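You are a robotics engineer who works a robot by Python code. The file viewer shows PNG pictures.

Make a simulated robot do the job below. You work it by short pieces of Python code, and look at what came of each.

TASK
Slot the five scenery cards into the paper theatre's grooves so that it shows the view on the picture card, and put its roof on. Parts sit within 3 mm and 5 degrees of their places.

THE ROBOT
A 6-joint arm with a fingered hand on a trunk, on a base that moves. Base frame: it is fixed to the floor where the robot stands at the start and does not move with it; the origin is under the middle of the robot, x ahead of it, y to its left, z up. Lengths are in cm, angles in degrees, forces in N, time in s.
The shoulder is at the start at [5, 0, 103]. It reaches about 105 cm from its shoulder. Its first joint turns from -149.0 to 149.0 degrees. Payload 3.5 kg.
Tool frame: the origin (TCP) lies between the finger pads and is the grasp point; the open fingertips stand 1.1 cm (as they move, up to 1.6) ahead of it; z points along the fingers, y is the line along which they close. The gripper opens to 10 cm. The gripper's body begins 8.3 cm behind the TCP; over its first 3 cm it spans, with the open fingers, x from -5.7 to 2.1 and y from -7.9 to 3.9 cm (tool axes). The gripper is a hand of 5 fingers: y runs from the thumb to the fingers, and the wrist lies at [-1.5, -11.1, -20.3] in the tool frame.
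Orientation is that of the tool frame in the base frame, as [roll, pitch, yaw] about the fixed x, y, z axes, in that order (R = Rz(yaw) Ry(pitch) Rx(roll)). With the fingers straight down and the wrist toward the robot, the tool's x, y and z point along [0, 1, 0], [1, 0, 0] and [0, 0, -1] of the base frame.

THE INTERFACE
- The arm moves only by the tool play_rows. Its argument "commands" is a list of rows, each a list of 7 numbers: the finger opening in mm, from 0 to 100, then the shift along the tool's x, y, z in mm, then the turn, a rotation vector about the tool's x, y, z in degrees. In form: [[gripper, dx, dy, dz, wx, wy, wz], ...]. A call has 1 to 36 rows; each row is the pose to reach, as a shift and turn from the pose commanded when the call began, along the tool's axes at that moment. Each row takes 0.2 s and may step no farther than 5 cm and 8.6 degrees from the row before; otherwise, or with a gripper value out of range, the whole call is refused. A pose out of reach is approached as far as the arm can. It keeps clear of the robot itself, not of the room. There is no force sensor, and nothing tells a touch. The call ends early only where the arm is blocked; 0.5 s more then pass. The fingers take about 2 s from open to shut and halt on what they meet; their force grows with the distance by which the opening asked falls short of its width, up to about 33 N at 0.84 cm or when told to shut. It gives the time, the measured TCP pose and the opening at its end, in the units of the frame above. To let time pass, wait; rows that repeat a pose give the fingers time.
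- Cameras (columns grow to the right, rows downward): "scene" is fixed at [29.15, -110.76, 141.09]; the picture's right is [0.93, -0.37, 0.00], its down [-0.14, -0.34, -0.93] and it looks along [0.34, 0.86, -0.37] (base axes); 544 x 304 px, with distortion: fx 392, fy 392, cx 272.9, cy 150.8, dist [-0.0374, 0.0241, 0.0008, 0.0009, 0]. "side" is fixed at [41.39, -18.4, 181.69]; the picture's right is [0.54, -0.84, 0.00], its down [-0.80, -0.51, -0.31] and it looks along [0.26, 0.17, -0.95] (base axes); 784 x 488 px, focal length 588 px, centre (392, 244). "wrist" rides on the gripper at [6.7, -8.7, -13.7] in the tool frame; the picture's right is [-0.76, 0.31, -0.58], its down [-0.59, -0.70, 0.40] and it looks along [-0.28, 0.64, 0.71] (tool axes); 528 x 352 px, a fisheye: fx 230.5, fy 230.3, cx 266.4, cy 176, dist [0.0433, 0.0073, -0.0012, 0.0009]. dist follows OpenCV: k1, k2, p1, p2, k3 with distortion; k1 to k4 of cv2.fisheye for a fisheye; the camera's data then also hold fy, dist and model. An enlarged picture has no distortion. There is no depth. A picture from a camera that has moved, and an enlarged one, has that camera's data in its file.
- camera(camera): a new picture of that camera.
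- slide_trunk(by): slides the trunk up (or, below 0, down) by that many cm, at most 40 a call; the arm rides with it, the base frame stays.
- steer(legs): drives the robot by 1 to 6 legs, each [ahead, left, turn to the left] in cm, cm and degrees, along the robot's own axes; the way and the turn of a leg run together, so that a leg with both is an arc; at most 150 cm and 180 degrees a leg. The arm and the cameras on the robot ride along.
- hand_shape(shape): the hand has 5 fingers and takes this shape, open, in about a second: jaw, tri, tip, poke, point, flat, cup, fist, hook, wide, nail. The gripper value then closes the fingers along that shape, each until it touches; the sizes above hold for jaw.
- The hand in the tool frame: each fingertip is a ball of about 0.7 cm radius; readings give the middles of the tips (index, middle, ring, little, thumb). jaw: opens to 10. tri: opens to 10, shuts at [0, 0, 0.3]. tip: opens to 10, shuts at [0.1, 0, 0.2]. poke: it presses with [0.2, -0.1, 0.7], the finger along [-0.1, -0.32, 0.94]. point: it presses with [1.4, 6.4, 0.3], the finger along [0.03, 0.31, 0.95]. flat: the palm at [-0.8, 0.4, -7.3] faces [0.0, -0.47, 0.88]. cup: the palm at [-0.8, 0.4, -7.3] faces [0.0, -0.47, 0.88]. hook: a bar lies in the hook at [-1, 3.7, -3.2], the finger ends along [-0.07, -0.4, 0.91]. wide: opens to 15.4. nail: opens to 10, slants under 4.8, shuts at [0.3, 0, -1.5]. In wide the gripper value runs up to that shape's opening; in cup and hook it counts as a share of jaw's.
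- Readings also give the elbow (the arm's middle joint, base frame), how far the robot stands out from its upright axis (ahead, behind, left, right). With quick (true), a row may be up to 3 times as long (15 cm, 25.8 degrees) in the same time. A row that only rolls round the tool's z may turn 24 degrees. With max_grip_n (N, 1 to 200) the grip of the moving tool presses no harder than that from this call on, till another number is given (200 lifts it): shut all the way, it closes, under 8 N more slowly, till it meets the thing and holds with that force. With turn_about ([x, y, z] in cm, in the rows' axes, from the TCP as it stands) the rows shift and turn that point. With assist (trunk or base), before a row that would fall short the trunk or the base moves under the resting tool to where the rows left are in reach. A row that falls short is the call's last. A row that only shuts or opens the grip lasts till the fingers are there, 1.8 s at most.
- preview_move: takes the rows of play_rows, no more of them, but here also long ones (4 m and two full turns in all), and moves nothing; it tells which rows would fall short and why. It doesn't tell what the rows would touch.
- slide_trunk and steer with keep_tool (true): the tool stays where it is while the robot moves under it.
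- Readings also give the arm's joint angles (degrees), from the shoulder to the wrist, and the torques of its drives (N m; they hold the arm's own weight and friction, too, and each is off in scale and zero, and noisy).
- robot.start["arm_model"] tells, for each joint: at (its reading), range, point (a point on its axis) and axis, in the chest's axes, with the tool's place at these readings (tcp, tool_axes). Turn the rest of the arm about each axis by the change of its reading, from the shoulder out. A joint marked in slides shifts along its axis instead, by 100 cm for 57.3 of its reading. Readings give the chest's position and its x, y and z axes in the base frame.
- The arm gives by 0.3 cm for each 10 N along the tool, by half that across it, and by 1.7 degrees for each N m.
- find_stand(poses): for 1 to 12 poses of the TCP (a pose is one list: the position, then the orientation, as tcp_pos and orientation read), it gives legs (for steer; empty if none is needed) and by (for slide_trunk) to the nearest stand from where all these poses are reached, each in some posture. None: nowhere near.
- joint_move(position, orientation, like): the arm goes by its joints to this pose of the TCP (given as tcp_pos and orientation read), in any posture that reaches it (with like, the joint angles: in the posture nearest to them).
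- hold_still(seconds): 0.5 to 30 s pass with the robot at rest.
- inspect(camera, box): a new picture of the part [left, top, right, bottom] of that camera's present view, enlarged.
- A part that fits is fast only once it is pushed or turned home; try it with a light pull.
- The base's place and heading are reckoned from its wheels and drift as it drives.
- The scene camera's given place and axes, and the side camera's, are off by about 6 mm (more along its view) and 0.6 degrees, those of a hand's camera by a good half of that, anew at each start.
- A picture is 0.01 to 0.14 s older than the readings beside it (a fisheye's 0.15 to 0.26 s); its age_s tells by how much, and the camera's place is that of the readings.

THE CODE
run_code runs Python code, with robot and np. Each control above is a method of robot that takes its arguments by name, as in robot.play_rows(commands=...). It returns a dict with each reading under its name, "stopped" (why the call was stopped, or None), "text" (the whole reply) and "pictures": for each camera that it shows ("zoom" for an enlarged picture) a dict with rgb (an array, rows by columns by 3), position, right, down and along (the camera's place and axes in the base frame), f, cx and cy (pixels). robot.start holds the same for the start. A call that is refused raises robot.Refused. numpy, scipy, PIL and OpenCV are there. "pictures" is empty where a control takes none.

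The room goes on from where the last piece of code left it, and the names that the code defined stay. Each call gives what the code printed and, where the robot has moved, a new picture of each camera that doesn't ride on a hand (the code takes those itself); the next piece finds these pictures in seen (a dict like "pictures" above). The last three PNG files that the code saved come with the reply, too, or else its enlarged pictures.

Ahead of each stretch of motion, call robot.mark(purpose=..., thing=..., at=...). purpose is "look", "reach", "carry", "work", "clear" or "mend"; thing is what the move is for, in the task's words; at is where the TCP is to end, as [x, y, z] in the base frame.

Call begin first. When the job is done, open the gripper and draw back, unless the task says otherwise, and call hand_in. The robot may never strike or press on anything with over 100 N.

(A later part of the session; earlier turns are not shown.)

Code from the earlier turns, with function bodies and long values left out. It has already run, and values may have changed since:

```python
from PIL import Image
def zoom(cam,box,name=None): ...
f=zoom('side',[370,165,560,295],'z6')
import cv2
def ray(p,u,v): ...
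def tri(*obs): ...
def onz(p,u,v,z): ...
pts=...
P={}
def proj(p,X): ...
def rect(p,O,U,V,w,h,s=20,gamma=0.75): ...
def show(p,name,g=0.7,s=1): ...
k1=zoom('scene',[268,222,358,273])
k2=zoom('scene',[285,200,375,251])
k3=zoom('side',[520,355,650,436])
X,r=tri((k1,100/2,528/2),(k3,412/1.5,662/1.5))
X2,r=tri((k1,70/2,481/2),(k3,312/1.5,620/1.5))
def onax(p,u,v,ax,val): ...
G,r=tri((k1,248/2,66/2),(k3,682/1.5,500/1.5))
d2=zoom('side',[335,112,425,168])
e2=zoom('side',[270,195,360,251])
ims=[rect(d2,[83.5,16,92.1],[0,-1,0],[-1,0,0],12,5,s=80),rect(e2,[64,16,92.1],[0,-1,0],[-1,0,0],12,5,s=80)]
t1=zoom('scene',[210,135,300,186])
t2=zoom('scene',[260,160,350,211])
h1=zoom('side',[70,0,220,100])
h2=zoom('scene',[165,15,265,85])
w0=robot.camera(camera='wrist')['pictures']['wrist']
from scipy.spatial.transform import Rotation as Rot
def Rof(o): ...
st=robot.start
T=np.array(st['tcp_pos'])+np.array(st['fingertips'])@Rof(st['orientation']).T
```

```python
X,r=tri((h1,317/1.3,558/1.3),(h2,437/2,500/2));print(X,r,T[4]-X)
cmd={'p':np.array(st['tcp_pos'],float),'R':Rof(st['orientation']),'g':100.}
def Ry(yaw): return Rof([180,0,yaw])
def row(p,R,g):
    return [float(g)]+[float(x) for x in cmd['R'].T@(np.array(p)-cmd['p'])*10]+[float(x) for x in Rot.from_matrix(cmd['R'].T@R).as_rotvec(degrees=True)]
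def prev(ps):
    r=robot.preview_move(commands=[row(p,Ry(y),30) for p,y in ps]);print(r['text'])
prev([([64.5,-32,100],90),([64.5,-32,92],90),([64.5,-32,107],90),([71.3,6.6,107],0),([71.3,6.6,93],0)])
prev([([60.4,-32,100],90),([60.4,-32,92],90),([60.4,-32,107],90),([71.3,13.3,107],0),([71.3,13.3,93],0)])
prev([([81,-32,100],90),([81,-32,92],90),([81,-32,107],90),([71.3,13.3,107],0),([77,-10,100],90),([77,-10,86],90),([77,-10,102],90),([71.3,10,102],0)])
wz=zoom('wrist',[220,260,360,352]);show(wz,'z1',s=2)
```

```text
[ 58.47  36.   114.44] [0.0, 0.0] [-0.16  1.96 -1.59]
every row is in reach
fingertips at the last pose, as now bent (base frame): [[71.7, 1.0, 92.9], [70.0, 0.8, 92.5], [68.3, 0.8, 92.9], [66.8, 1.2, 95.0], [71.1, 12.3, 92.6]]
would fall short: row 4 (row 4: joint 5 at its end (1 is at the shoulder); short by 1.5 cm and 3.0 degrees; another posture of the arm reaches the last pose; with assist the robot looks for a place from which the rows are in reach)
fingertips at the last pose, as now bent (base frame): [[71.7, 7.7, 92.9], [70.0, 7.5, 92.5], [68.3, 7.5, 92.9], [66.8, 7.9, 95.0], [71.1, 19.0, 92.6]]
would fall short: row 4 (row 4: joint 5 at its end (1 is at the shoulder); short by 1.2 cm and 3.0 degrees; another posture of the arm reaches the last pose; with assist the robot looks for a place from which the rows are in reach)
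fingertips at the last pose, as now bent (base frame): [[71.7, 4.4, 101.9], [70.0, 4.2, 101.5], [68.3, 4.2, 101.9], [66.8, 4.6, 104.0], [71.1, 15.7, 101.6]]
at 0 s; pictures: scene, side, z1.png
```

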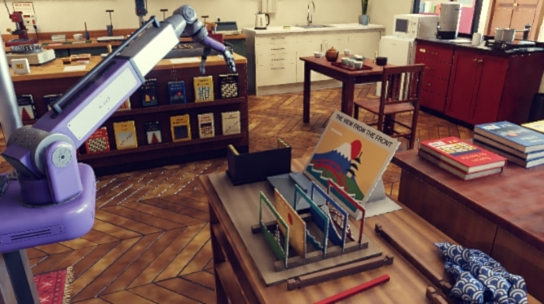

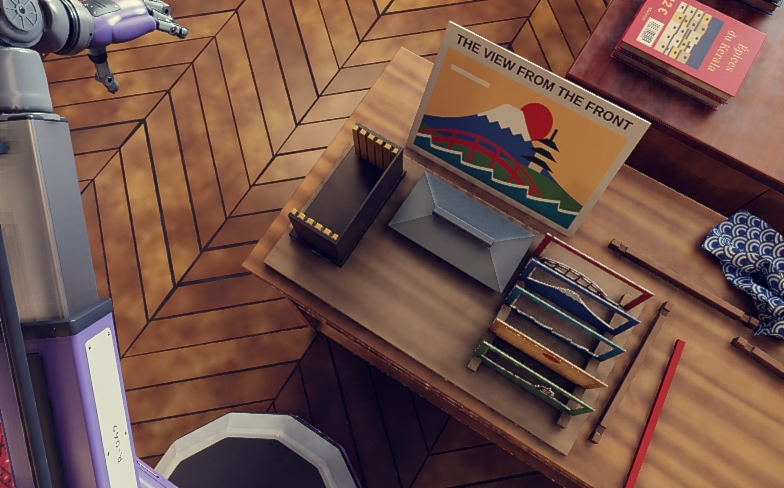

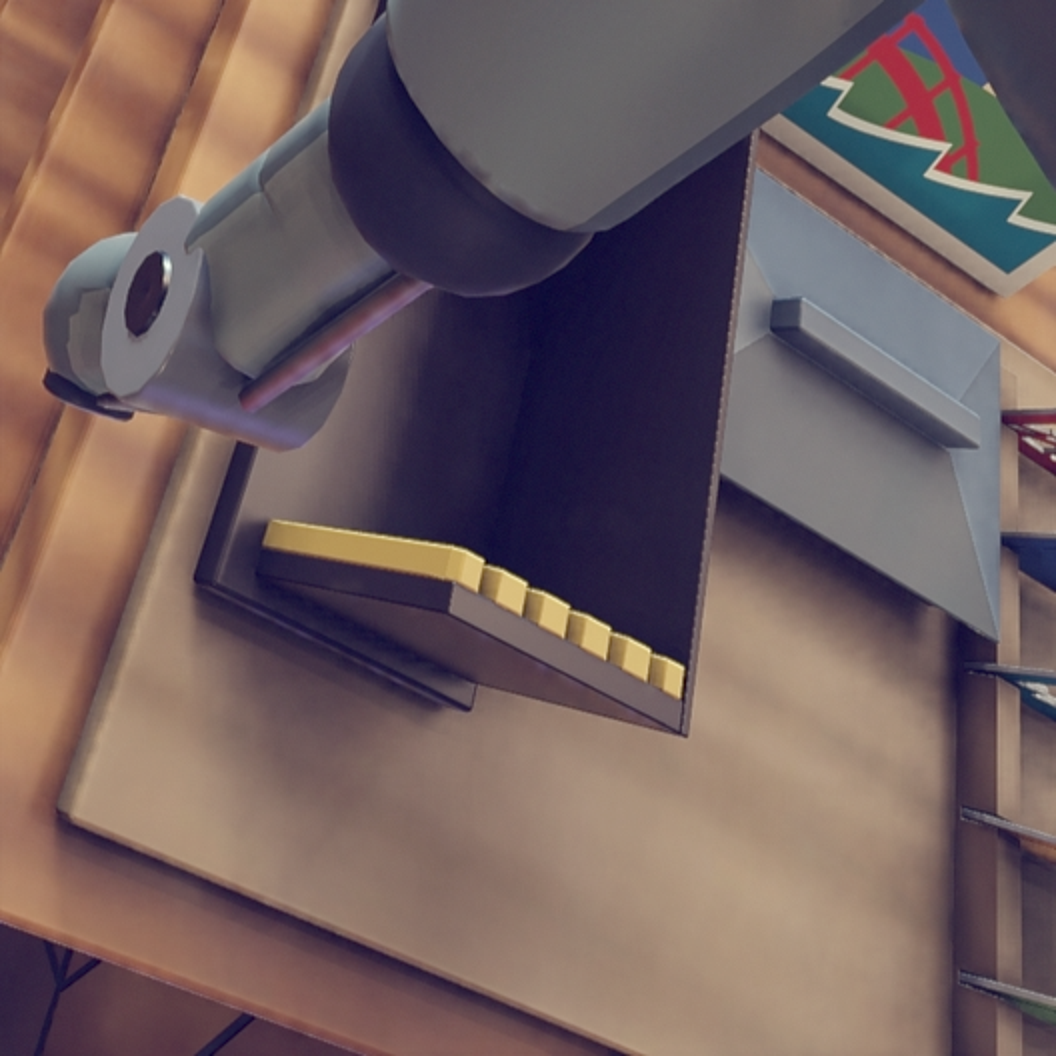

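```python
from scipy.optimize import least_squares
am=st['arm_model'];CA=np.array(st['chest axes']).T;CP=np.array(st['chest position'])
def fk(q,dz=0):
    p=np.array(am['tcp'],float);R=np.array(am['tool_axes'],float).T
    for i in range(6,-1,-1):
        ax=np.array(am['axis'][i],float)
        if np.linalg.norm(ax)<.5: continue
        dq=q[i]-am['at'][i];pt=np.array(am['point'][i],float)
        if am['slides'][i]: p=p+ax*dq*100/57.3
        else:
            M=Rot.from_rotvec(ax*np.radians(dq)).as_matrix();p=pt+M@(p-pt);R=M@R
    return CP+CA@p+[0,0,dz],CA@R
def ik(p,R,dz,q0):
    def fn(q):
        pp,RR=fk(q,dz);return np.r_[pp-p,Rot.from_matrix(RR.T@R).as_rotvec(degrees=True),q[2]]
    return least_squares(fn,q0).x
for dz in [0,8,12,16]:
    print('dz',dz);q=np.array(am['at'],float)
    for p,y in [([60.4,-31,91],90),([60.4,-31,106],90),([81,-31,91],90),([81,-31,106],90),([71.3,8,106],0),([71.3,15,106],0),([71.3,15,92],0),([77,-9,85],90),([71.3,11,102],0)]:
        q=ik(np.array(p),Ry(y),dz,q);print(p,y,q.round(0))
# bundle adjustment
def camkey(p):
    pos=np.array(p['position'])
    if np.linalg.norm(pos-[41.39,-18.4,181.69])<.1: return 0
    if np.linalg.norm(pos-[29.15,-110.76,141.09])<.1: return 1
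    return 2
def corr(p,x=None):
    x=CAL if x is None else x
    k=camkey(p);v=x[6*k:6*k+6]
    A=np.stack([p['right'],p['down'],p['along']],1).astype(float)
    A2=A@Rot.from_rotvec(np.radians(v[3:])).as_matrix()
    q=dict(p);q['position']=np.array(p['position'])+A@v[:3];q['right'],q['down'],q['along']=A2.T
    return q
OBS={k:list(v) for k,v in pts.items() if not k.startswith('pic')}
for k,uv in {'th_nf':(448,611),'th_nb':(688,737),'base_nf':(195,578),'base_nb':(473,709),'board_nl':(58,810),'ridge_nl':(800,329),'gL':(959,974),'oL':(961,812),'tL':(966,666),'bL':(1003,538),'rL':(1003,413)}.items():
    OBS[k].append((wz,uv[0]/2,uv[1]/2))
OBS['roof_nr']=[(wz,999/2,642/2),(f,527,485)];OBS['roof_fr']=[(wz,999/2,344/2),(f,656,267)]
KNOWN=[(h1,317/1.3,558/1.3,T[4],0.12),(h2,437/2,500/2,T[4],0.12),(h2,704/2,484/2,T[1],0.2),(w0,466/2,577/2,T[4],0.12),(w0,556/2,329/2,T[0],0.12),(w0,579/2,353/2,T[1],0.12),(w0,609/2,369/2,T[2],0.12)]
def perp(p,u,v,X):
    o,d=ray(p,u,v);return np.cross(d,X-o)
def solve(verbose=True):
    global CAL,W
    names=list(OBS)
    sig=np.array([.5,.5,.9,.5,.5,.5]*2+[.25,.25,.4,.3,.3,.3])
    def fn(x):
        r=[x/sig];cache={}
        def C(p):
            if id(p) not in cache: cache[id(p)]=corr(p,x)
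            return cache[id(p)]
        for k in names:
            ob=[(C(p),u,v) for p,u,v in OBS[k]];X,_=tri(*ob)
            for p,u,v in ob: r.append(perp(p,u,v,X)/0.08)
        for p,u,v,X,s in KNOWN: r.append(perp(C(p),u,v,X)/s)
        return np.concatenate(r)
    s=least_squares(fn,np.zeros(18),loss='soft_l1');CAL=s.x
    print(CAL.reshape(3,6),s.cost);W={}
    for k in names:
        W[k],r=tri(*[(corr(p),u,v) for p,u,v in OBS[k]])
        if verbose: print(k,W[k],r)
    print([round(float(np.linalg.norm(perp(corr(p),u,v,X))),2) for p,u,v,X,s in KNOWN])
solve()
```

```text
dz 0
[60.4, -31, 91] 90 [ 36.  99.   0.   4.  22. -69. -39.]
[60.4, -31, 106] 90 [ 36. 113.   0.   7.  21. -82. -33.]
[81, -31, 91] 90 [ 27.  97.   0.  14.  17. -64. -30.]
[81, -31, 106] 90 [ 27. 108.   0.  16.  16. -74. -26.]
[71.3, 8, 106] 0 [ -17.  109.   -0.   13.  -40. -115.   91.]
[71.3, 15, 106] 0 [ -22.  108.   -0.   15.  -39. -118.   96.]
[71.3, 15, 92] 0 [ -22.   98.   -0.   13.  -36. -109.  103.]
[77, -9, 85] 90 [ 10.  92.   0.   8.   7. -56. -12.]
[71.3, 11, 102] 0 [ -19.  106.    0.   13.  -38. -114.   95.]
dz 8
[60.4, -31, 91] 90 [ 36.  90.  -0.   4.  24. -61. -42.]
[60.4, -31, 106] 90 [ 36. 106.   0.   5.  22. -75. -36.]
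[81, -31, 91] 90 [ 27.  90.   0.  14.  19. -58. -32.]
[81, -31, 106] 90 [ 27. 102.  -0.  15.  17. -69. -28.]
[71.3, 8, 106] 0 [ -17.  103.   -0.   12.  -38. -110.   95.]
[71.3, 15, 106] 0 [ -22.  102.   -0.   13.  -37. -113.  100.]
[71.3, 15, 92] 0 [ -22.   91.   -0.   13.  -35. -104.  107.]
[77, -9, 85] 90 [ 10.  85.  -0.   8.   8. -48. -13.]
[71.3, 11, 102] 0 [ -19.   99.    0.   12.  -37. -109.  100.]
dz 12
[60.4, -31, 91] 90 [ 36.  86.  -0.   4.  25. -57. -44.]
[60.4, -31, 106] 90 [ 36. 102.   0.   5.  22. -72. -38.]
[81, -31, 91] 90 [ 27.  87.   0.  14.  19. -55. -33.]
[81, -31, 106] 90 [ 27.  99.  -0.  15.  17. -66. -29.]
[71.3, 8, 106] 0 [ -17.   99.    0.   12.  -37. -108.   98.]
[71.3, 15, 106] 0 [ -22.   99.   -0.   13.  -37. -111.  102.]
[71.3, 15, 92] 0 [ -22.   88.   -0.   13.  -35. -101.  109.]
[77, -9, 85] 90 [ 10.  81.  -0.   8.   8. -45. -14.]
[71.3, 11, 102] 0 [ -19.   96.    0.   12.  -36. -106.  102.]
dz 16
[60.4, -31, 91] 90 [ 36.  82.  -0.   4.  26. -54. -47.]
[60.4, -31, 106] 90 [ 36.  98.  -0.   4.  23. -68. -39.]
[81, -31, 91] 90 [ 27.  84.  -0.  14.  20. -52. -34.]
[81, -31, 106] 90 [ 27.  96.   0.  14.  18. -63. -30.]
[71.3, 8, 106] 0 [ -17.   96.   -0.   11.  -37. -105.  100.]
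[71.3, 15, 106] 0 [ -22.   96.    0.   13.  -36. -108.  104.]
[71.3, 15, 92] 0 [-22.  85.   0.  13. -34. -99. 111.]
[77, -9, 85] 90 [ 10.  77.  -0.   9.   9. -41. -14.]
[71.3, 11, 102] 0 [ -19.   93.   -0.   12.  -36. -104.  104.]
[[-1.99 -0.34 15.95  2.28 -2.97 -0.59]
 [-1.34  0.51 29.05  3.54 -1.95  0.23]
 [-1.68  0.04  0.09 -1.24  4.55 -5.81]] 473.8389952232948
th_nf [60.36 16.7  97.72] [0.04, 0.12, 0.16]
th_nb [60.37  8.47 98.13] [0.66, 0.51, 0.69]
th_fb [76.63  9.76 97.38] [0.0, 0.0]
th_ff [76.25 17.15 97.98] [0.02, 0.02]
base_nb [59.8   8.3  90.59] [0.77, 0.72, 0.7]
base_nf [59.68 18.14 90.  ] [0.04, 0.04, 0.08]
board_nl [54.5  19.03 89.  ] [0.14, 0.15, 0.28]
gL [ 60.37 -12.32  95.58] [0.48, 0.37, 0.72]
gR [ 60.95 -27.38  95.07] [0.02, 0.02]
oL [ 63.94 -12.18  95.52] [0.4, 0.35, 0.41]
oR [ 64.18 -27.27  95.27] [0.0, 0.0]
tL [ 68.5  -12.11  95.7 ] [0.44, 0.4, 0.68]
tR [ 69.05 -27.17  95.2 ] [0.02, 0.02]
bL [ 72.62 -12.37  96.32] [0.1, 0.15, 0.21]
bR [ 73.21 -27.09  95.29] [0.02, 0.02]
rL [ 76.73 -12.18  96.33] [0.05, 0.07, 0.03]
rR [ 77.19 -26.92  95.35] [0.02, 0.02]
roof_nl [68.35  6.96 90.64] [0.03, 0.03]
ridge_nl [72.8   1.41 94.52] [1.33, 0.99, 1.79]
roof_nr [ 67.74 -11.22  96.49] [1.1, 1.1]
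roof_fr [ 77.23 -10.76  96.38] [1.53, 1.53]
[1.66, 2.9, 3.61, 0.2, 0.32, 0.05, 0.06]
at 0 s; pictures: none, as the robot has not moved
```

```python
print({k:v for k,v in wz.items() if k!='rgb'},wz['rgb'].shape)
print({k:v for k,v in w0.items() if k!='rgb'})
for k in OBS:
    for p,u,v in OBS[k]:
        if p is wz and k in P: print(k,(u*2,v*2),proj(wz,P[k])*2,proj(wz,P[k]+[-0.16,1.96,-1.59])*2)
```

```text
{'position': array([ 55.51,  44.64, 126.84]), 'right': array([ 0.31, -0.76,  0.58]), 'down': array([-0.7 , -0.59, -0.4 ]), 'along': array([ 0.64, -0.28, -0.71]), 'f': 688.4, 'cx': 169.4, 'cy': -204.4, 'age_s': 0.227} (528, 528, 3)
{'position': array([ 55.51,  44.64, 126.84]), 'right': array([ 0.31, -0.76,  0.58]), 'down': array([-0.7 , -0.59, -0.4 ]), 'along': array([ 0.64, -0.28, -0.71]), 'f': 230.5, 'cx': 266.4, 'cy': 176.0, 'fy': 230.3, 'dist': array([ 0.04,  0.01, -0.  ,  0.  ]), 'model': 'fisheye', 'age_s': 0.227}
th_nf (448.0, 611.0) [[512.51 619.69]] [[420.2  591.56]]
th_nb (688.0, 737.0) [[744.46 744.97]] [[655.54 717.22]]
base_nb (473.0, 709.0) [[517.58 712.39]] [[443.93 689.02]]
base_nf (195.0, 578.0) [[267.18 588.16]] [[190.72 564.39]]
board_nl (58.0, 810.0) [[131.74 824.69]] [[ 50.27 796.05]]
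gL (959.0, 974.0) [[1301.79 1057.62]] [[1220.64 1030.89]]
oL (961.0, 812.0) [[1285.65  898.42]] [[1208.98  874.64]]
tL (966.0, 666.0) [[1267.9   693.88]] [[1196.76  673.59]]
bL (1003.0, 538.0) [[1249.61  535.72]] [[1182.97  517.99]]
rL (1003.0, 413.0) [[1236.08  403.1 ]] [[1173.08  387.36]]
ridge_nl (800.0, 329.0) [[843.69 329.13]] [[779.55 312.9 ]]
at 0 s; pictures: none, as the robot has not moved
```

```python
for k in ['gL','oL','tL','bL','rL']: OBS[k]=[o for o in OBS[k] if o[0] is not wz]
wz2=zoom('wrist',[345,285,420,352]);show(wz2,'z1',s=2)
solve()
```

```text
[[-0.07  0.14  0.08 -0.14 -0.48  0.18]
 [-0.25 -0.2   0.02 -0.56 -0.15  0.14]
 [ 0.08  0.21 -0.25  0.21 -0.05  0.05]] 17.291373153614888
th_nf [60.73 15.39 90.73] [0.07, 0.08, 0.05]
th_nb [60.65  5.86 90.73] [0.07, 0.04, 0.07]
th_fb [81.39  5.98 90.59] [0.05, 0.05]
th_ff [81.25 15.59 90.64] [0.09, 0.09]
base_nb [59.96  5.44 80.69] [0.12, 0.1, 0.12]
base_nf [59.99 17.06 80.4 ] [0.1, 0.1, 0.1]
board_nl [53.51 18.33 79.08] [0.07, 0.09, 0.05]
gL [ 59.92 -22.17  91.39] [0.01, 0.01]
gR [ 59.91 -41.01  91.37] [0.01, 0.01]
oL [ 64.08 -22.2   91.34] [0.01, 0.01]
oR [ 64.02 -40.96  91.56] [0.02, 0.02]
tL [ 70.16 -22.16  91.44] [0.07, 0.07]
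tR [ 70.23 -41.01  91.37] [0.01, 0.01]
bL [ 75.55 -22.18  91.31] [0.01, 0.01]
bR [ 75.52 -41.04  91.4 ] [0.06, 0.06]
rL [ 80.62 -22.14  91.3 ] [0.08, 0.08]
rR [ 80.6  -40.96  91.39] [0.03, 0.03]
roof_nl [70.59  2.2  82.35] [0.04, 0.04]
ridge_nl [76.14 -3.57 85.37] [0.08, 0.05, 0.03]
roof_nr [ 70.42 -20.96  82.44] [0.01, 0.01]
roof_fr [ 82.8  -20.92  82.5 ] [0.07, 0.07]
[0.14, 0.06, 0.37, 0.02, 0.07, 0.04, 0.1]
at 0 s; pictures: z1.png
```

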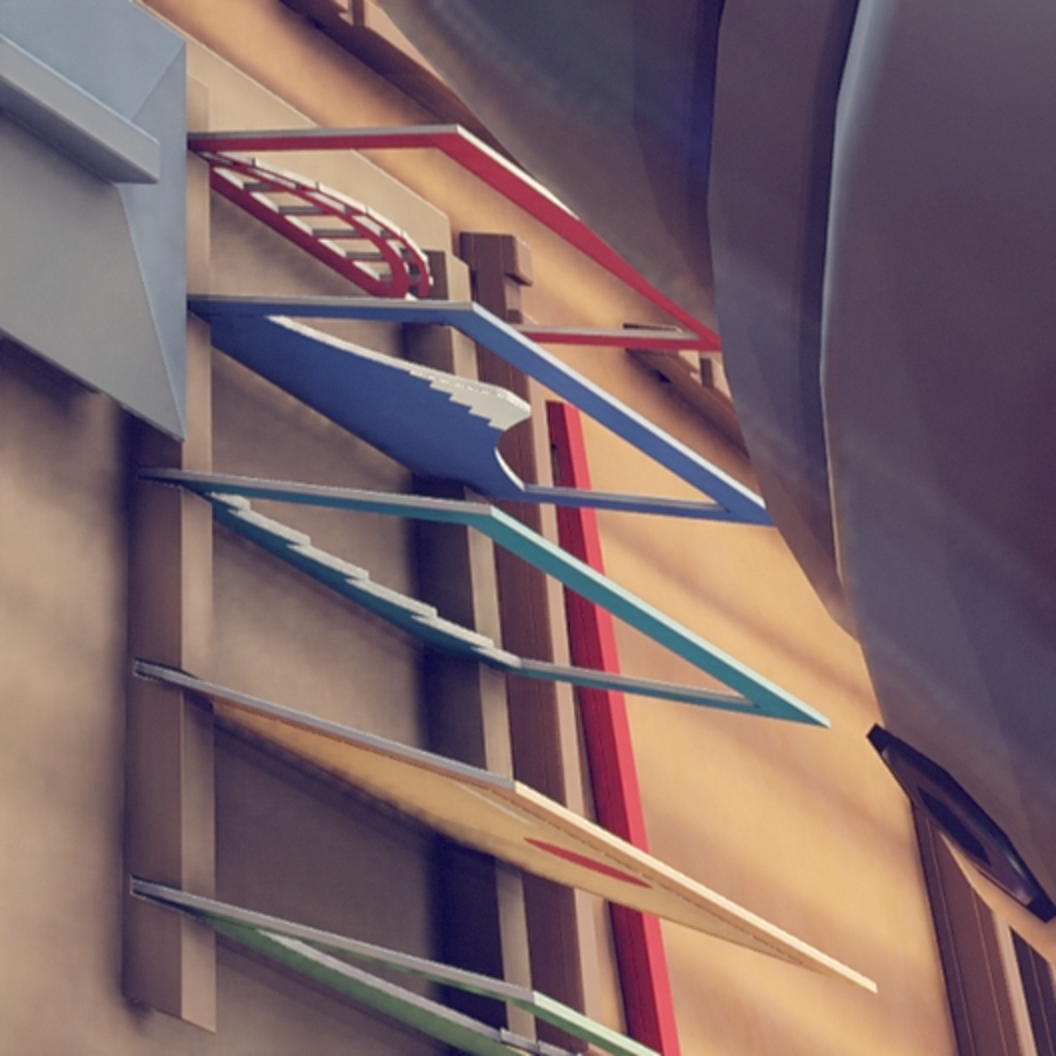

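```python
for k,uv in {'rL':(457,129),'bL':(472,305),'tL':(491,510),'oL':(516,786),'gL':(534,995),'tR':(829,723),'oR':(876,988)}.items(): OBS[k].append((wz2,uv[0]/2,uv[1]/2))
solve()
from scipy.spatial.transform import Slerp
from scipy.interpolate import CubicSpline, PchipInterpolator
last=None
def brief(r):
    print('t',r['time'],'tcp',r['tcp_pos'],r['orientation'],'grip',r['grip_width'],'stopped',r['stopped'],'q',r['joint angles'])
def play(poses,**kw):
    global last
    rows=[row(p,R,g) for p,R,g in poses]
    r=robot.play_rows(commands=rows,**kw);last=r
    if r['stopped']:
        print(r['text']);cmd['p']=np.array(r['tcp_pos'],float);cmd['R']=Rof(r['orientation'])
    else:
        cmd['p'],cmd['R'],cmd['g']=np.array(poses[-1][0],float),poses[-1][1],poses[-1][2]
    brief(r);return r
def path(way,vmax=4.0,wmax=7.5,ramp=3,rnd=3.0):
    """way: list of (p,R,g) after the present command; corners rounded, speed eased at both ends"""
    way=[(cmd['p'],cmd['R'],cmd['g'])]+[(np.array(p,float),R,g) for p,R,g in way]
    R0=way[0][1]
    V=np.array([np.r_[p,Rot.from_matrix(R@R0.T).as_rotvec(degrees=True),g] for p,R,g in way])
    sc=np.r_[[1,1,1],[vmax/wmax]*3]
    def dist(a,b): return max(np.linalg.norm((a-b)[:3]),np.linalg.norm((a-b)[3:6])*vmax/wmax,1e-6)
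    D=[V[0]]
    for i in range(1,len(V)-1):
        l0,l1=dist(V[i],V[i-1]),dist(V[i],V[i+1]);r0,r1=min(rnd,l0*.5),min(rnd,l1*.5)
        A=V[i]+(V[i-1]-V[i])*r0/l0;B=V[i]+(V[i+1]-V[i])*r1/l1
        for t in np.linspace(0,1,12): D.append((1-t)**2*A+2*t*(1-t)*V[i]+t*t*B)
    D.append(V[-1]);D=np.array(D)
    s=np.r_[0,np.cumsum([dist(D[i],D[i+1]) for i in range(len(D)-1)])]
    n=1
    while True:
        w=np.array([min(1,(i+1)/(ramp+1),(n-i)/(ramp+1)) for i in range(n)])
        if w.sum()*vmax>=s[-1]: break
        n+=1
    u=np.cumsum(w)/w.sum()*s[-1]
    out=np.stack([np.interp(u,s,D[:,j]) for j in range(7)],1)
    return [(o[:3],Rot.from_rotvec(o[3:6],degrees=True).as_matrix()@R0,float(np.clip(o[6],0,100))) for o in out]
oc=(W['oL']+W['oR'])/2;print(oc)
```

```text
[[-0.03  0.19  0.05 -0.11 -0.49  0.18]
 [-0.3  -0.24  0.05 -0.56 -0.13  0.1 ]
 [ 0.09  0.21 -0.23  0.2  -0.07  0.02]] 18.253232470700382
th_nf [60.73 15.39 90.73] [0.06, 0.08, 0.04]
th_nb [60.65  5.86 90.74] [0.06, 0.03, 0.06]
th_fb [81.38  5.96 90.63] [0.05, 0.05]
th_ff [81.24 15.57 90.68] [0.09, 0.09]
base_nb [59.97  5.44 80.7 ] [0.11, 0.09, 0.11]
base_nf [60.   17.06 80.41] [0.11, 0.1, 0.11]
board_nl [53.52 18.32 79.09] [0.08, 0.09, 0.05]
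gL [ 59.92 -22.19  91.43] [0.01, 0.02, 0.02]
gR [ 59.9  -41.02  91.42] [0.01, 0.01]
oL [ 64.06 -22.24  91.41] [0.02, 0.02, 0.02]
oR [ 64.02 -40.95  91.56] [0.04, 0.04, 0.04]
tL [ 70.17 -22.16  91.46] [0.08, 0.07, 0.03]
tR [ 70.2  -41.03  91.45] [0.02, 0.02, 0.02]
bL [ 75.5  -22.22  91.39] [0.01, 0.03, 0.03]
bR [ 75.5  -41.05  91.46] [0.06, 0.06]
rL [ 80.57 -22.19  91.4 ] [0.08, 0.09, 0.03]
rR [ 80.57 -40.97  91.45] [0.03, 0.03]
roof_nl [70.59  2.18 82.39] [0.04, 0.04]
ridge_nl [76.14 -3.56 85.39] [0.08, 0.05, 0.03]
roof_nr [ 70.44 -20.98  82.43] [0.02, 0.02]
roof_fr [ 82.82 -20.94  82.48] [0.07, 0.07]
[0.14, 0.07, 0.36, 0.03, 0.07, 0.04, 0.11]
[ 64.04 -31.6   91.48]
at 0 s; pictures: none, as the robot has not moved
```

```python
robot.mark(purpose='reach',thing='sky scenery card',at=[64.5,-31.6,95.5])
r=robot.slide_trunk(by=14,keep_tool=True);brief(r)
cmd['p']=np.array(r['tcp_pos'],float);cmd['R']=Rof(r['orientation'])
ps=path([([64.5,-26,103],Ry(90),26),([64.5,-31.6,99],Ry(90),26),([64.5,-31.6,95.5],Ry(90),26)],vmax=4.5,rnd=6)
print(len(ps));r=play(ps);print(r['text'])
w1=robot.camera(camera='wrist')['pictures']['wrist'];show(w1,'z1',g=0.9,s=2)
```

```text
t 2.8 tcp [64.03, 37.83, 112.92] [-180.0, 0.1, 90.0] grip 9.99 stopped None q [-38.1, 105.9, 0.0, 7.5, -22.9, -75.8, 37.8]
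20
t 7.8 tcp [64.31, -31.56, 95.51] [-180.0, 0.0, 90.0] grip 2.64 stopped None q [35.3, 89.2, 0.0, 5.3, 24.2, -59.3, -42.1]
time: 7.8
tcp_pos: [64.31, -31.56, 95.51]
orientation: [-180.0, 0.0, 90.0]
grip_width: 2.64
shape: jaw
fingertips: [[0.65, 2.07, 0.34], [-1.15, 2.04, 0.36], [-2.62, 1.99, 0.14], [-4.24, 2.11, -1.06], [0.01, -2.1, 0.35]]
joint angles: [35.3, 89.2, 0.0, 5.3, 24.2, -59.3, -42.1]
joint torques: [1.6, 15.36, -1.12, 0.04, 0.78, 0.74, -0.07]
elbow: [43.72, -27.41, 116.57]
joints allow a turn about the tool's z of: [150.0, -100.0]
trunk travel left (down, up): [-66.5, 4.5]
robot x, y, heading: [0.18, 0.41, -0.0]
stands out: [69.9, 31.0, 31.0, 38.3]
chest position: [1.61, -0.1, 117.29]
chest axes: [[0.9999, 0.0, -0.0133], [0.0, 1.0, 0.0001], [0.0133, -0.0001, 0.9999]]
at 8 s; pictures: scene, side, z1.png
```

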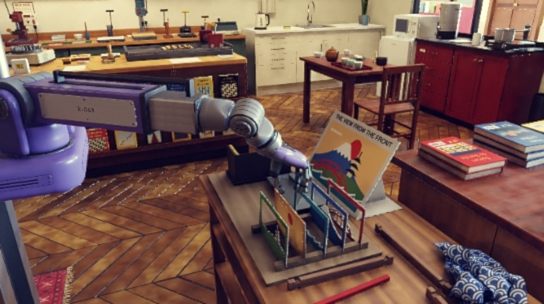

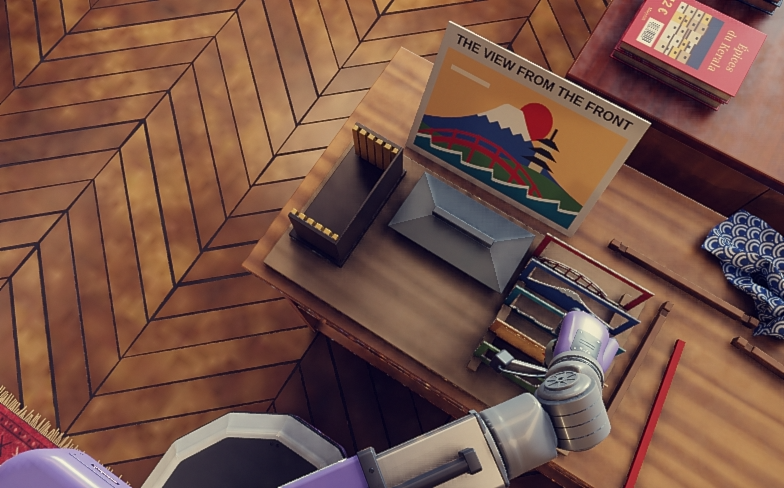

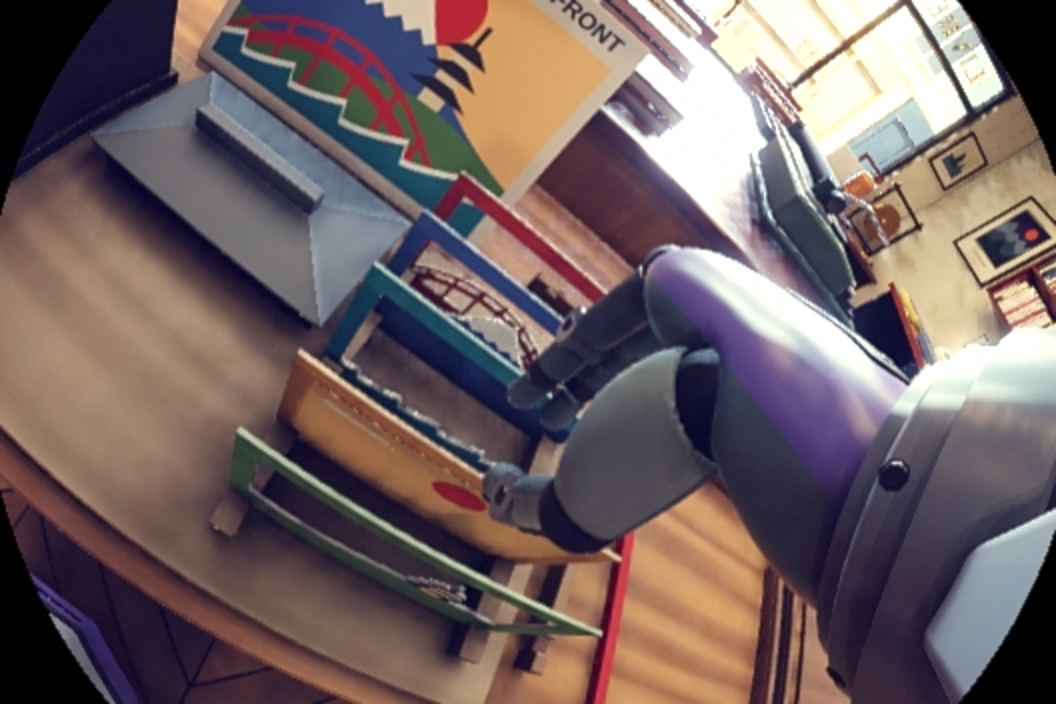

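```python
def tips(r): return np.array(r['tcp_pos'])+np.array(r['fingertips'])@Rof(r['orientation']).T
def ann(p,name,Xs,g=0.75,s=2,rad=None,lines=None):
    im=(255*(p['rgb']/255.)**g).astype(np.uint8)
    im=cv2.resize(im,None,fx=s,fy=s,interpolation=cv2.INTER_CUBIC);c=corr(p)
    for X in Xs:
        u,v=proj(c,X)[0]*s
        if not(abs(u)<1e4 and abs(v)<1e4): continue
        rr=4 if rad is None else int(rad*c['f']*s/((X-c['position'])@c['along']))
        cv2.circle(im,(int(round(u)),int(round(v))),max(rr,1),(0,255,255),1,cv2.LINE_AA)
    for L in (lines or []):
        q=proj(c,np.array(L))*s
        cv2.polylines(im,[np.round(q*16).astype(np.int32)],False,(0,255,255),1,cv2.LINE_AA,4)
    Image.fromarray(im).save(name+'.png')
T1=tips(last)
s1=zoom('scene',[255,150,345,201]);ann(s1,'z1',T1,rad=.7)
wa=zoom('wrist',[100,70,290,260]);ann(wa,'z2',[W[k] for k in W])
wb=zoom('wrist',[215,165,335,335]);ann(wb,'z3',T1,rad=.7)
```

```text
at 8 s; pictures: z1.png, z2.png, z3.png
```

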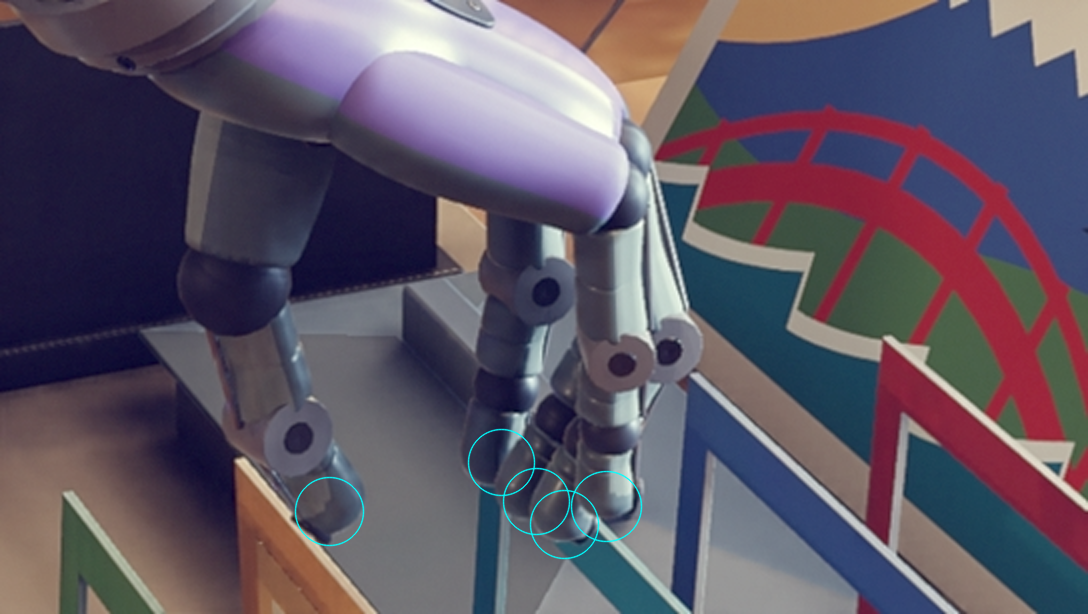

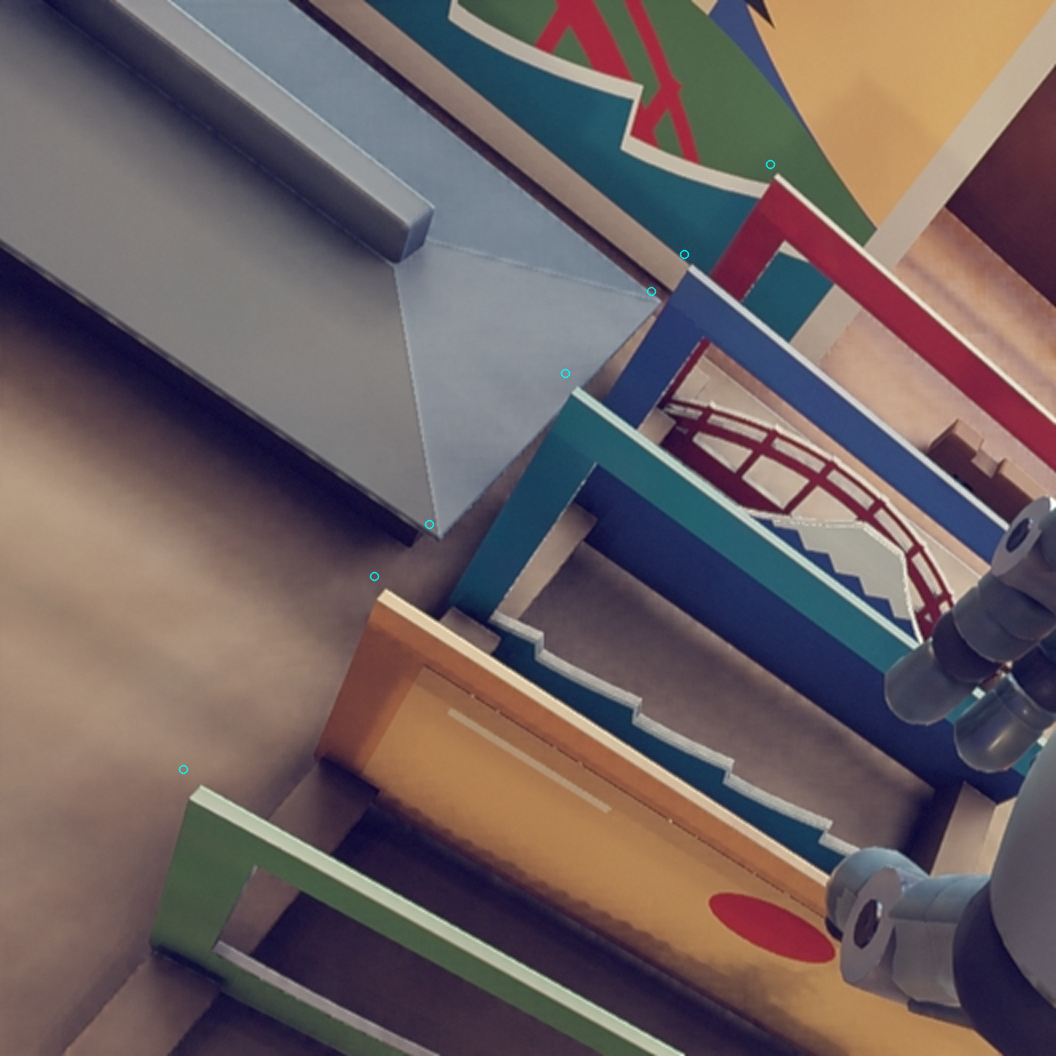

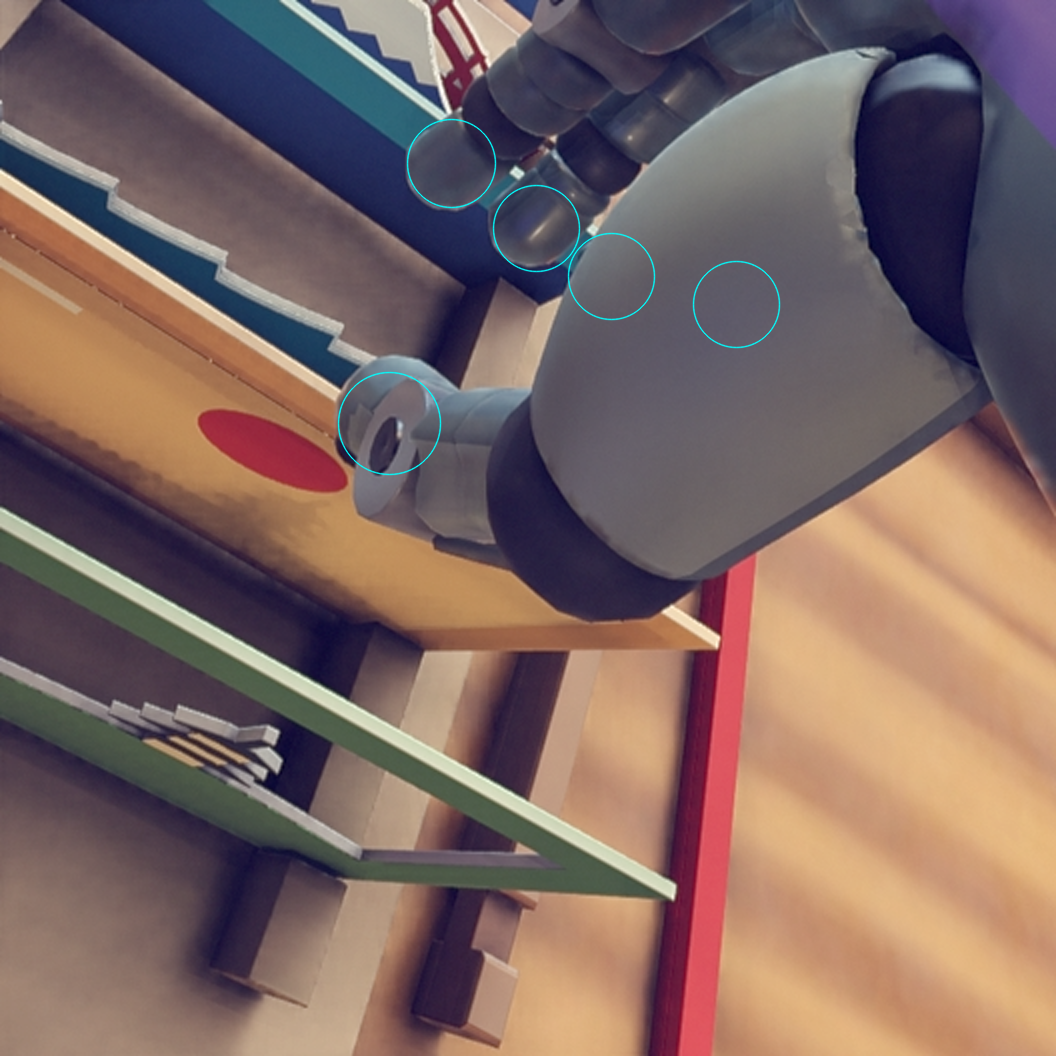

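```python
for k,uv in {'gL':(197,791),'oL':(382,594),'tL':(574,391),'bL':(690,268),'rL':(776,177),'roof_nr':(440,539),'roof_fr':(661,301)}.items(): OBS[k].append((wa,uv[0]/2,uv[1]/2))
OBS['oR'].append((wb,719/2,642/2));OBS['gR'].append((wb,675/2,891/2))
OBS['ridge_nr']=[(wa,411/2,227/2),(f,492,302),(t2,528/2,352/2),(wz2,159/2,183/2)]
OBS['ridge_fr']=[(wa,434/2,207/2),(f,504,279),(t2,570/2,343/2),(wz2,159/2,143/2)]
KNOWN=[k for i,k in enumerate(KNOWN) if i!=2]
KNOWN+=[(wb,451/2,166/2,T1[0],.05),(wb,534/2,229/2,T1[1],.05),(s1,329/2,506/2,T1[4],.1),(s1,607/2,501/2,T1[3],.1),(s1,497/2,456/2,T1[0],.12),(s1,564/2,512/2,T1[2],.12)]
wc=zoom('wrist',[30,10,150,110]);ann(wc,'z1',[W[k] for k in W])
solve()
```

```text
[[-0.15  0.13 -0.37 -0.26 -0.34  0.3 ]
 [-0.49 -0.43 -0.74 -0.7  -0.02  0.24]
 [ 0.09  0.13 -0.39  0.12 -0.03  0.08]] 21.60205485586414
th_nf [60.67 15.28 90.67] [0.06, 0.07, 0.04]
th_nb [60.56  5.7  90.69] [0.06, 0.03, 0.06]
th_fb [81.4   5.76 90.54] [0.04, 0.04]
th_ff [81.27 15.4  90.57] [0.09, 0.09]
base_nb [59.87  5.27 80.6 ] [0.11, 0.08, 0.11]
base_nf [59.92 16.94 80.28] [0.12, 0.12, 0.12]
board_nl [53.41 18.23 78.97] [0.09, 0.1, 0.06]
gL [ 59.76 -22.45  91.42] [0.01, 0.02, 0.02, 0.02]
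gR [ 59.7  -41.38  91.45] [0.01, 0.0, 0.02]
oL [ 63.92 -22.48  91.39] [0.03, 0.02, 0.02, 0.05]
oR [ 63.84 -41.32  91.55] [0.06, 0.04, 0.05, 0.03]
tL [ 70.07 -22.46  91.43] [0.08, 0.07, 0.04, 0.03]
tR [ 70.06 -41.42  91.44] [0.01, 0.02, 0.02]
bL [ 75.42 -22.5   91.35] [0.03, 0.03, 0.03, 0.05]
bR [ 75.37 -41.46  91.45] [0.06, 0.06]
rL [ 80.52 -22.5   91.36] [0.09, 0.08, 0.04, 0.03]
rR [ 80.47 -41.39  91.43] [0.03, 0.03]
roof_nl [70.52  1.96 82.29] [0.04, 0.04]
ridge_nl [76.11 -3.8  85.29] [0.07, 0.06, 0.02]
roof_nr [ 70.35 -21.33  82.3 ] [0.03, 0.04, 0.03]
roof_fr [ 82.81 -21.31  82.39] [0.09, 0.04, 0.07]
ridge_nr [ 76.09 -15.67  85.29] [0.05, 0.02, 0.03, 0.03]
ridge_fr [ 77.29 -15.6   85.29] [0.06, 0.08, 0.01, 0.03]
[0.13, 0.07, 0.01, 0.1, 0.09, 0.06, 0.01, 0.01, 0.05, 0.07, 0.07, 0.08]
at 8 s; pictures: z1.png
```

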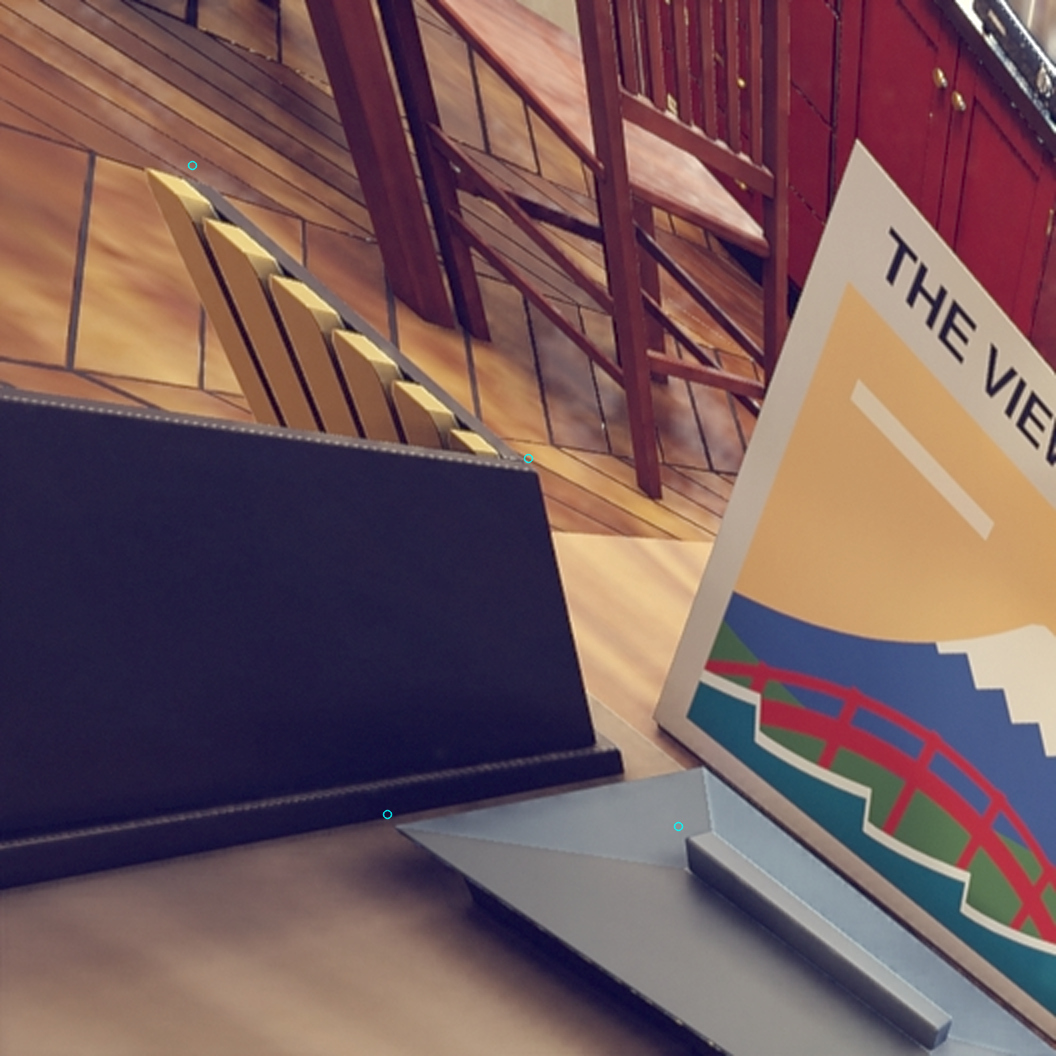

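```python
OBS['th_fb'].append((wc,538/2,470/2));OBS['roof_nl'].append((wc,396/2,827/2));OBS['ridge_nl'].append((wc,687/2,838/2))
solve()
def sync():
    cmd['p']=np.array(last['tcp_pos'],float)
sync()
oc=(W['oL']+W['oR'])/2
tgt=np.array([oc[0]+0.4,oc[1],91.15])
robot.mark(purpose='reach',thing='sky scenery card',at=list(map(float,tgt)))
ps=path([(tgt,Ry(90),24)],vmax=2.0,ramp=2)
r=play(ps+[(tgt,Ry(90),0)],max_grip_n=10);print(r['fingertips'])
T1=tips(last)
s1=zoom('scene',[255,170,345,221]);ann(s1,'z1',T1,rad=.7)
w1=robot.camera(camera='wrist')['pictures']['wrist'];show(w1,'z2',g=0.9,s=2)
```

```text
[[-0.16  0.12 -0.37 -0.27 -0.34  0.3 ]
 [-0.52 -0.43 -0.78 -0.7  -0.01  0.23]
 [ 0.09  0.13 -0.39  0.12 -0.03  0.08]] 22.26741285983252
th_nf [60.67 15.28 90.67] [0.06, 0.07, 0.03]
th_nb [60.56  5.7  90.69] [0.06, 0.02, 0.06]
th_fb [81.39  5.73 90.59] [0.07, 0.03, 0.05]
th_ff [81.27 15.39 90.57] [0.09, 0.09]
base_nb [59.87  5.27 80.6 ] [0.11, 0.08, 0.11]
base_nf [59.92 16.94 80.28] [0.12, 0.12, 0.12]
board_nl [53.41 18.23 78.96] [0.09, 0.1, 0.06]
gL [ 59.76 -22.45  91.42] [0.01, 0.02, 0.02, 0.02]
gR [ 59.7  -41.38  91.45] [0.02, 0.0, 0.02]
oL [ 63.92 -22.48  91.4 ] [0.03, 0.02, 0.02, 0.05]
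oR [ 63.84 -41.33  91.55] [0.06, 0.04, 0.05, 0.03]
tL [ 70.07 -22.46  91.43] [0.08, 0.07, 0.04, 0.03]
tR [ 70.06 -41.42  91.44] [0.01, 0.02, 0.02]
bL [ 75.42 -22.5   91.35] [0.03, 0.03, 0.03, 0.05]
bR [ 75.37 -41.47  91.45] [0.06, 0.06]
rL [ 80.52 -22.5   91.36] [0.09, 0.08, 0.04, 0.03]
rR [ 80.48 -41.4   91.43] [0.03, 0.03]
roof_nl [70.51  1.96 82.27] [0.06, 0.02, 0.04]
ridge_nl [76.11 -3.82 85.28] [0.08, 0.06, 0.02, 0.04]
roof_nr [ 70.35 -21.33  82.31] [0.03, 0.04, 0.03]
roof_fr [ 82.81 -21.32  82.39] [0.08, 0.04, 0.07]
ridge_nr [ 76.09 -15.67  85.29] [0.05, 0.02, 0.02, 0.03]
ridge_fr [ 77.29 -15.61  85.29] [0.05, 0.07, 0.01, 0.03]
[0.13, 0.07, 0.01, 0.1, 0.09, 0.06, 0.01, 0.01, 0.05, 0.07, 0.07, 0.08]
t 10.6 tcp [64.29, -31.96, 91.14] [-180.0, 0.0, 90.0] grip 0.32 stopped None q [35.5, 84.9, 0.0, 5.6, 25.5, -55.6, -44.6]
[[0.63, 0.82, 0.19], [-1.13, 0.39, 0.37], [-2.73, 0.42, 0.06], [-4.32, 0.88, -1.17], [0.02, -1.15, 0.34]]
at 11 s; pictures: scene, side, z1.png, z2.png
```

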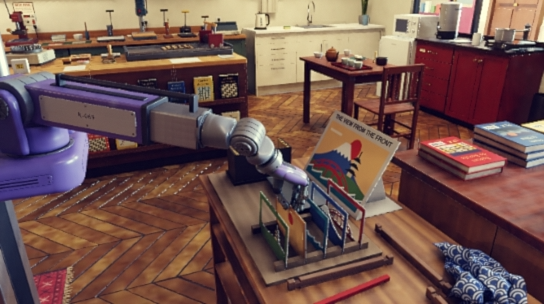

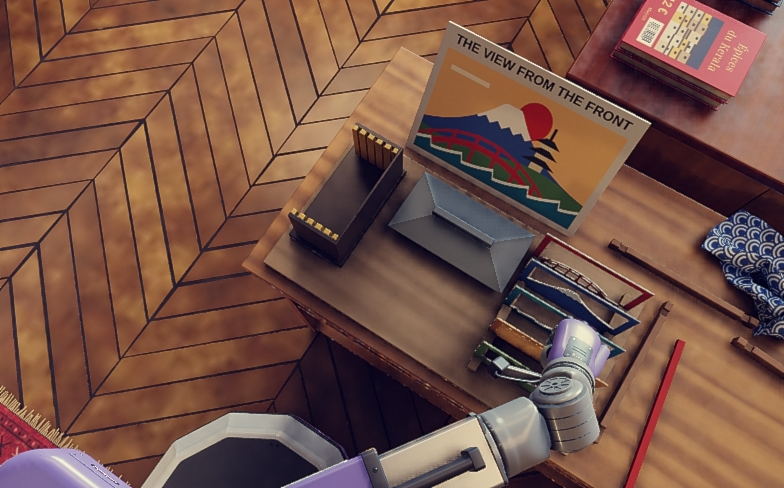

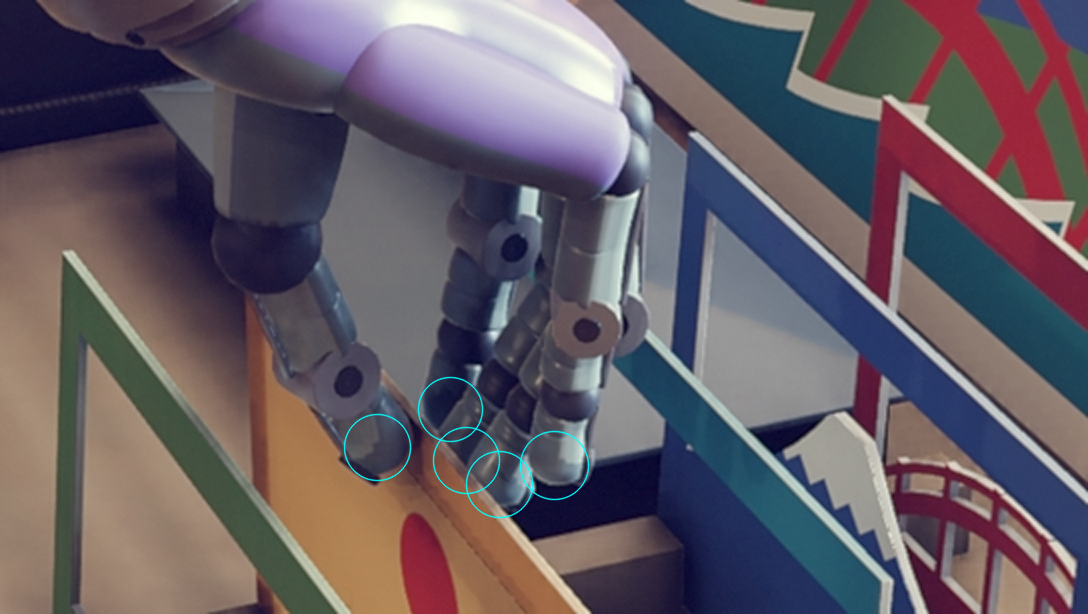

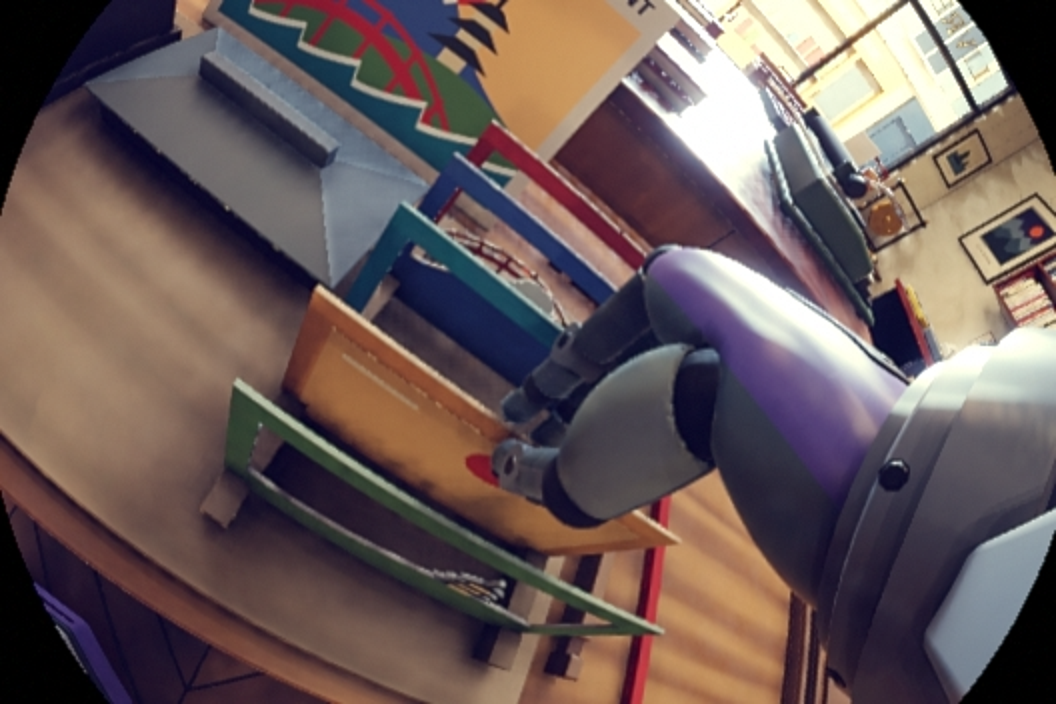

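```python
r=robot.camera(camera='wrist');print(r['text'])
wb=zoom('wrist',[225,180,305,260]);ann(wb,'z1',T1,rad=.7)
```

```text
taken
at 11 s; pictures: z1.png
```

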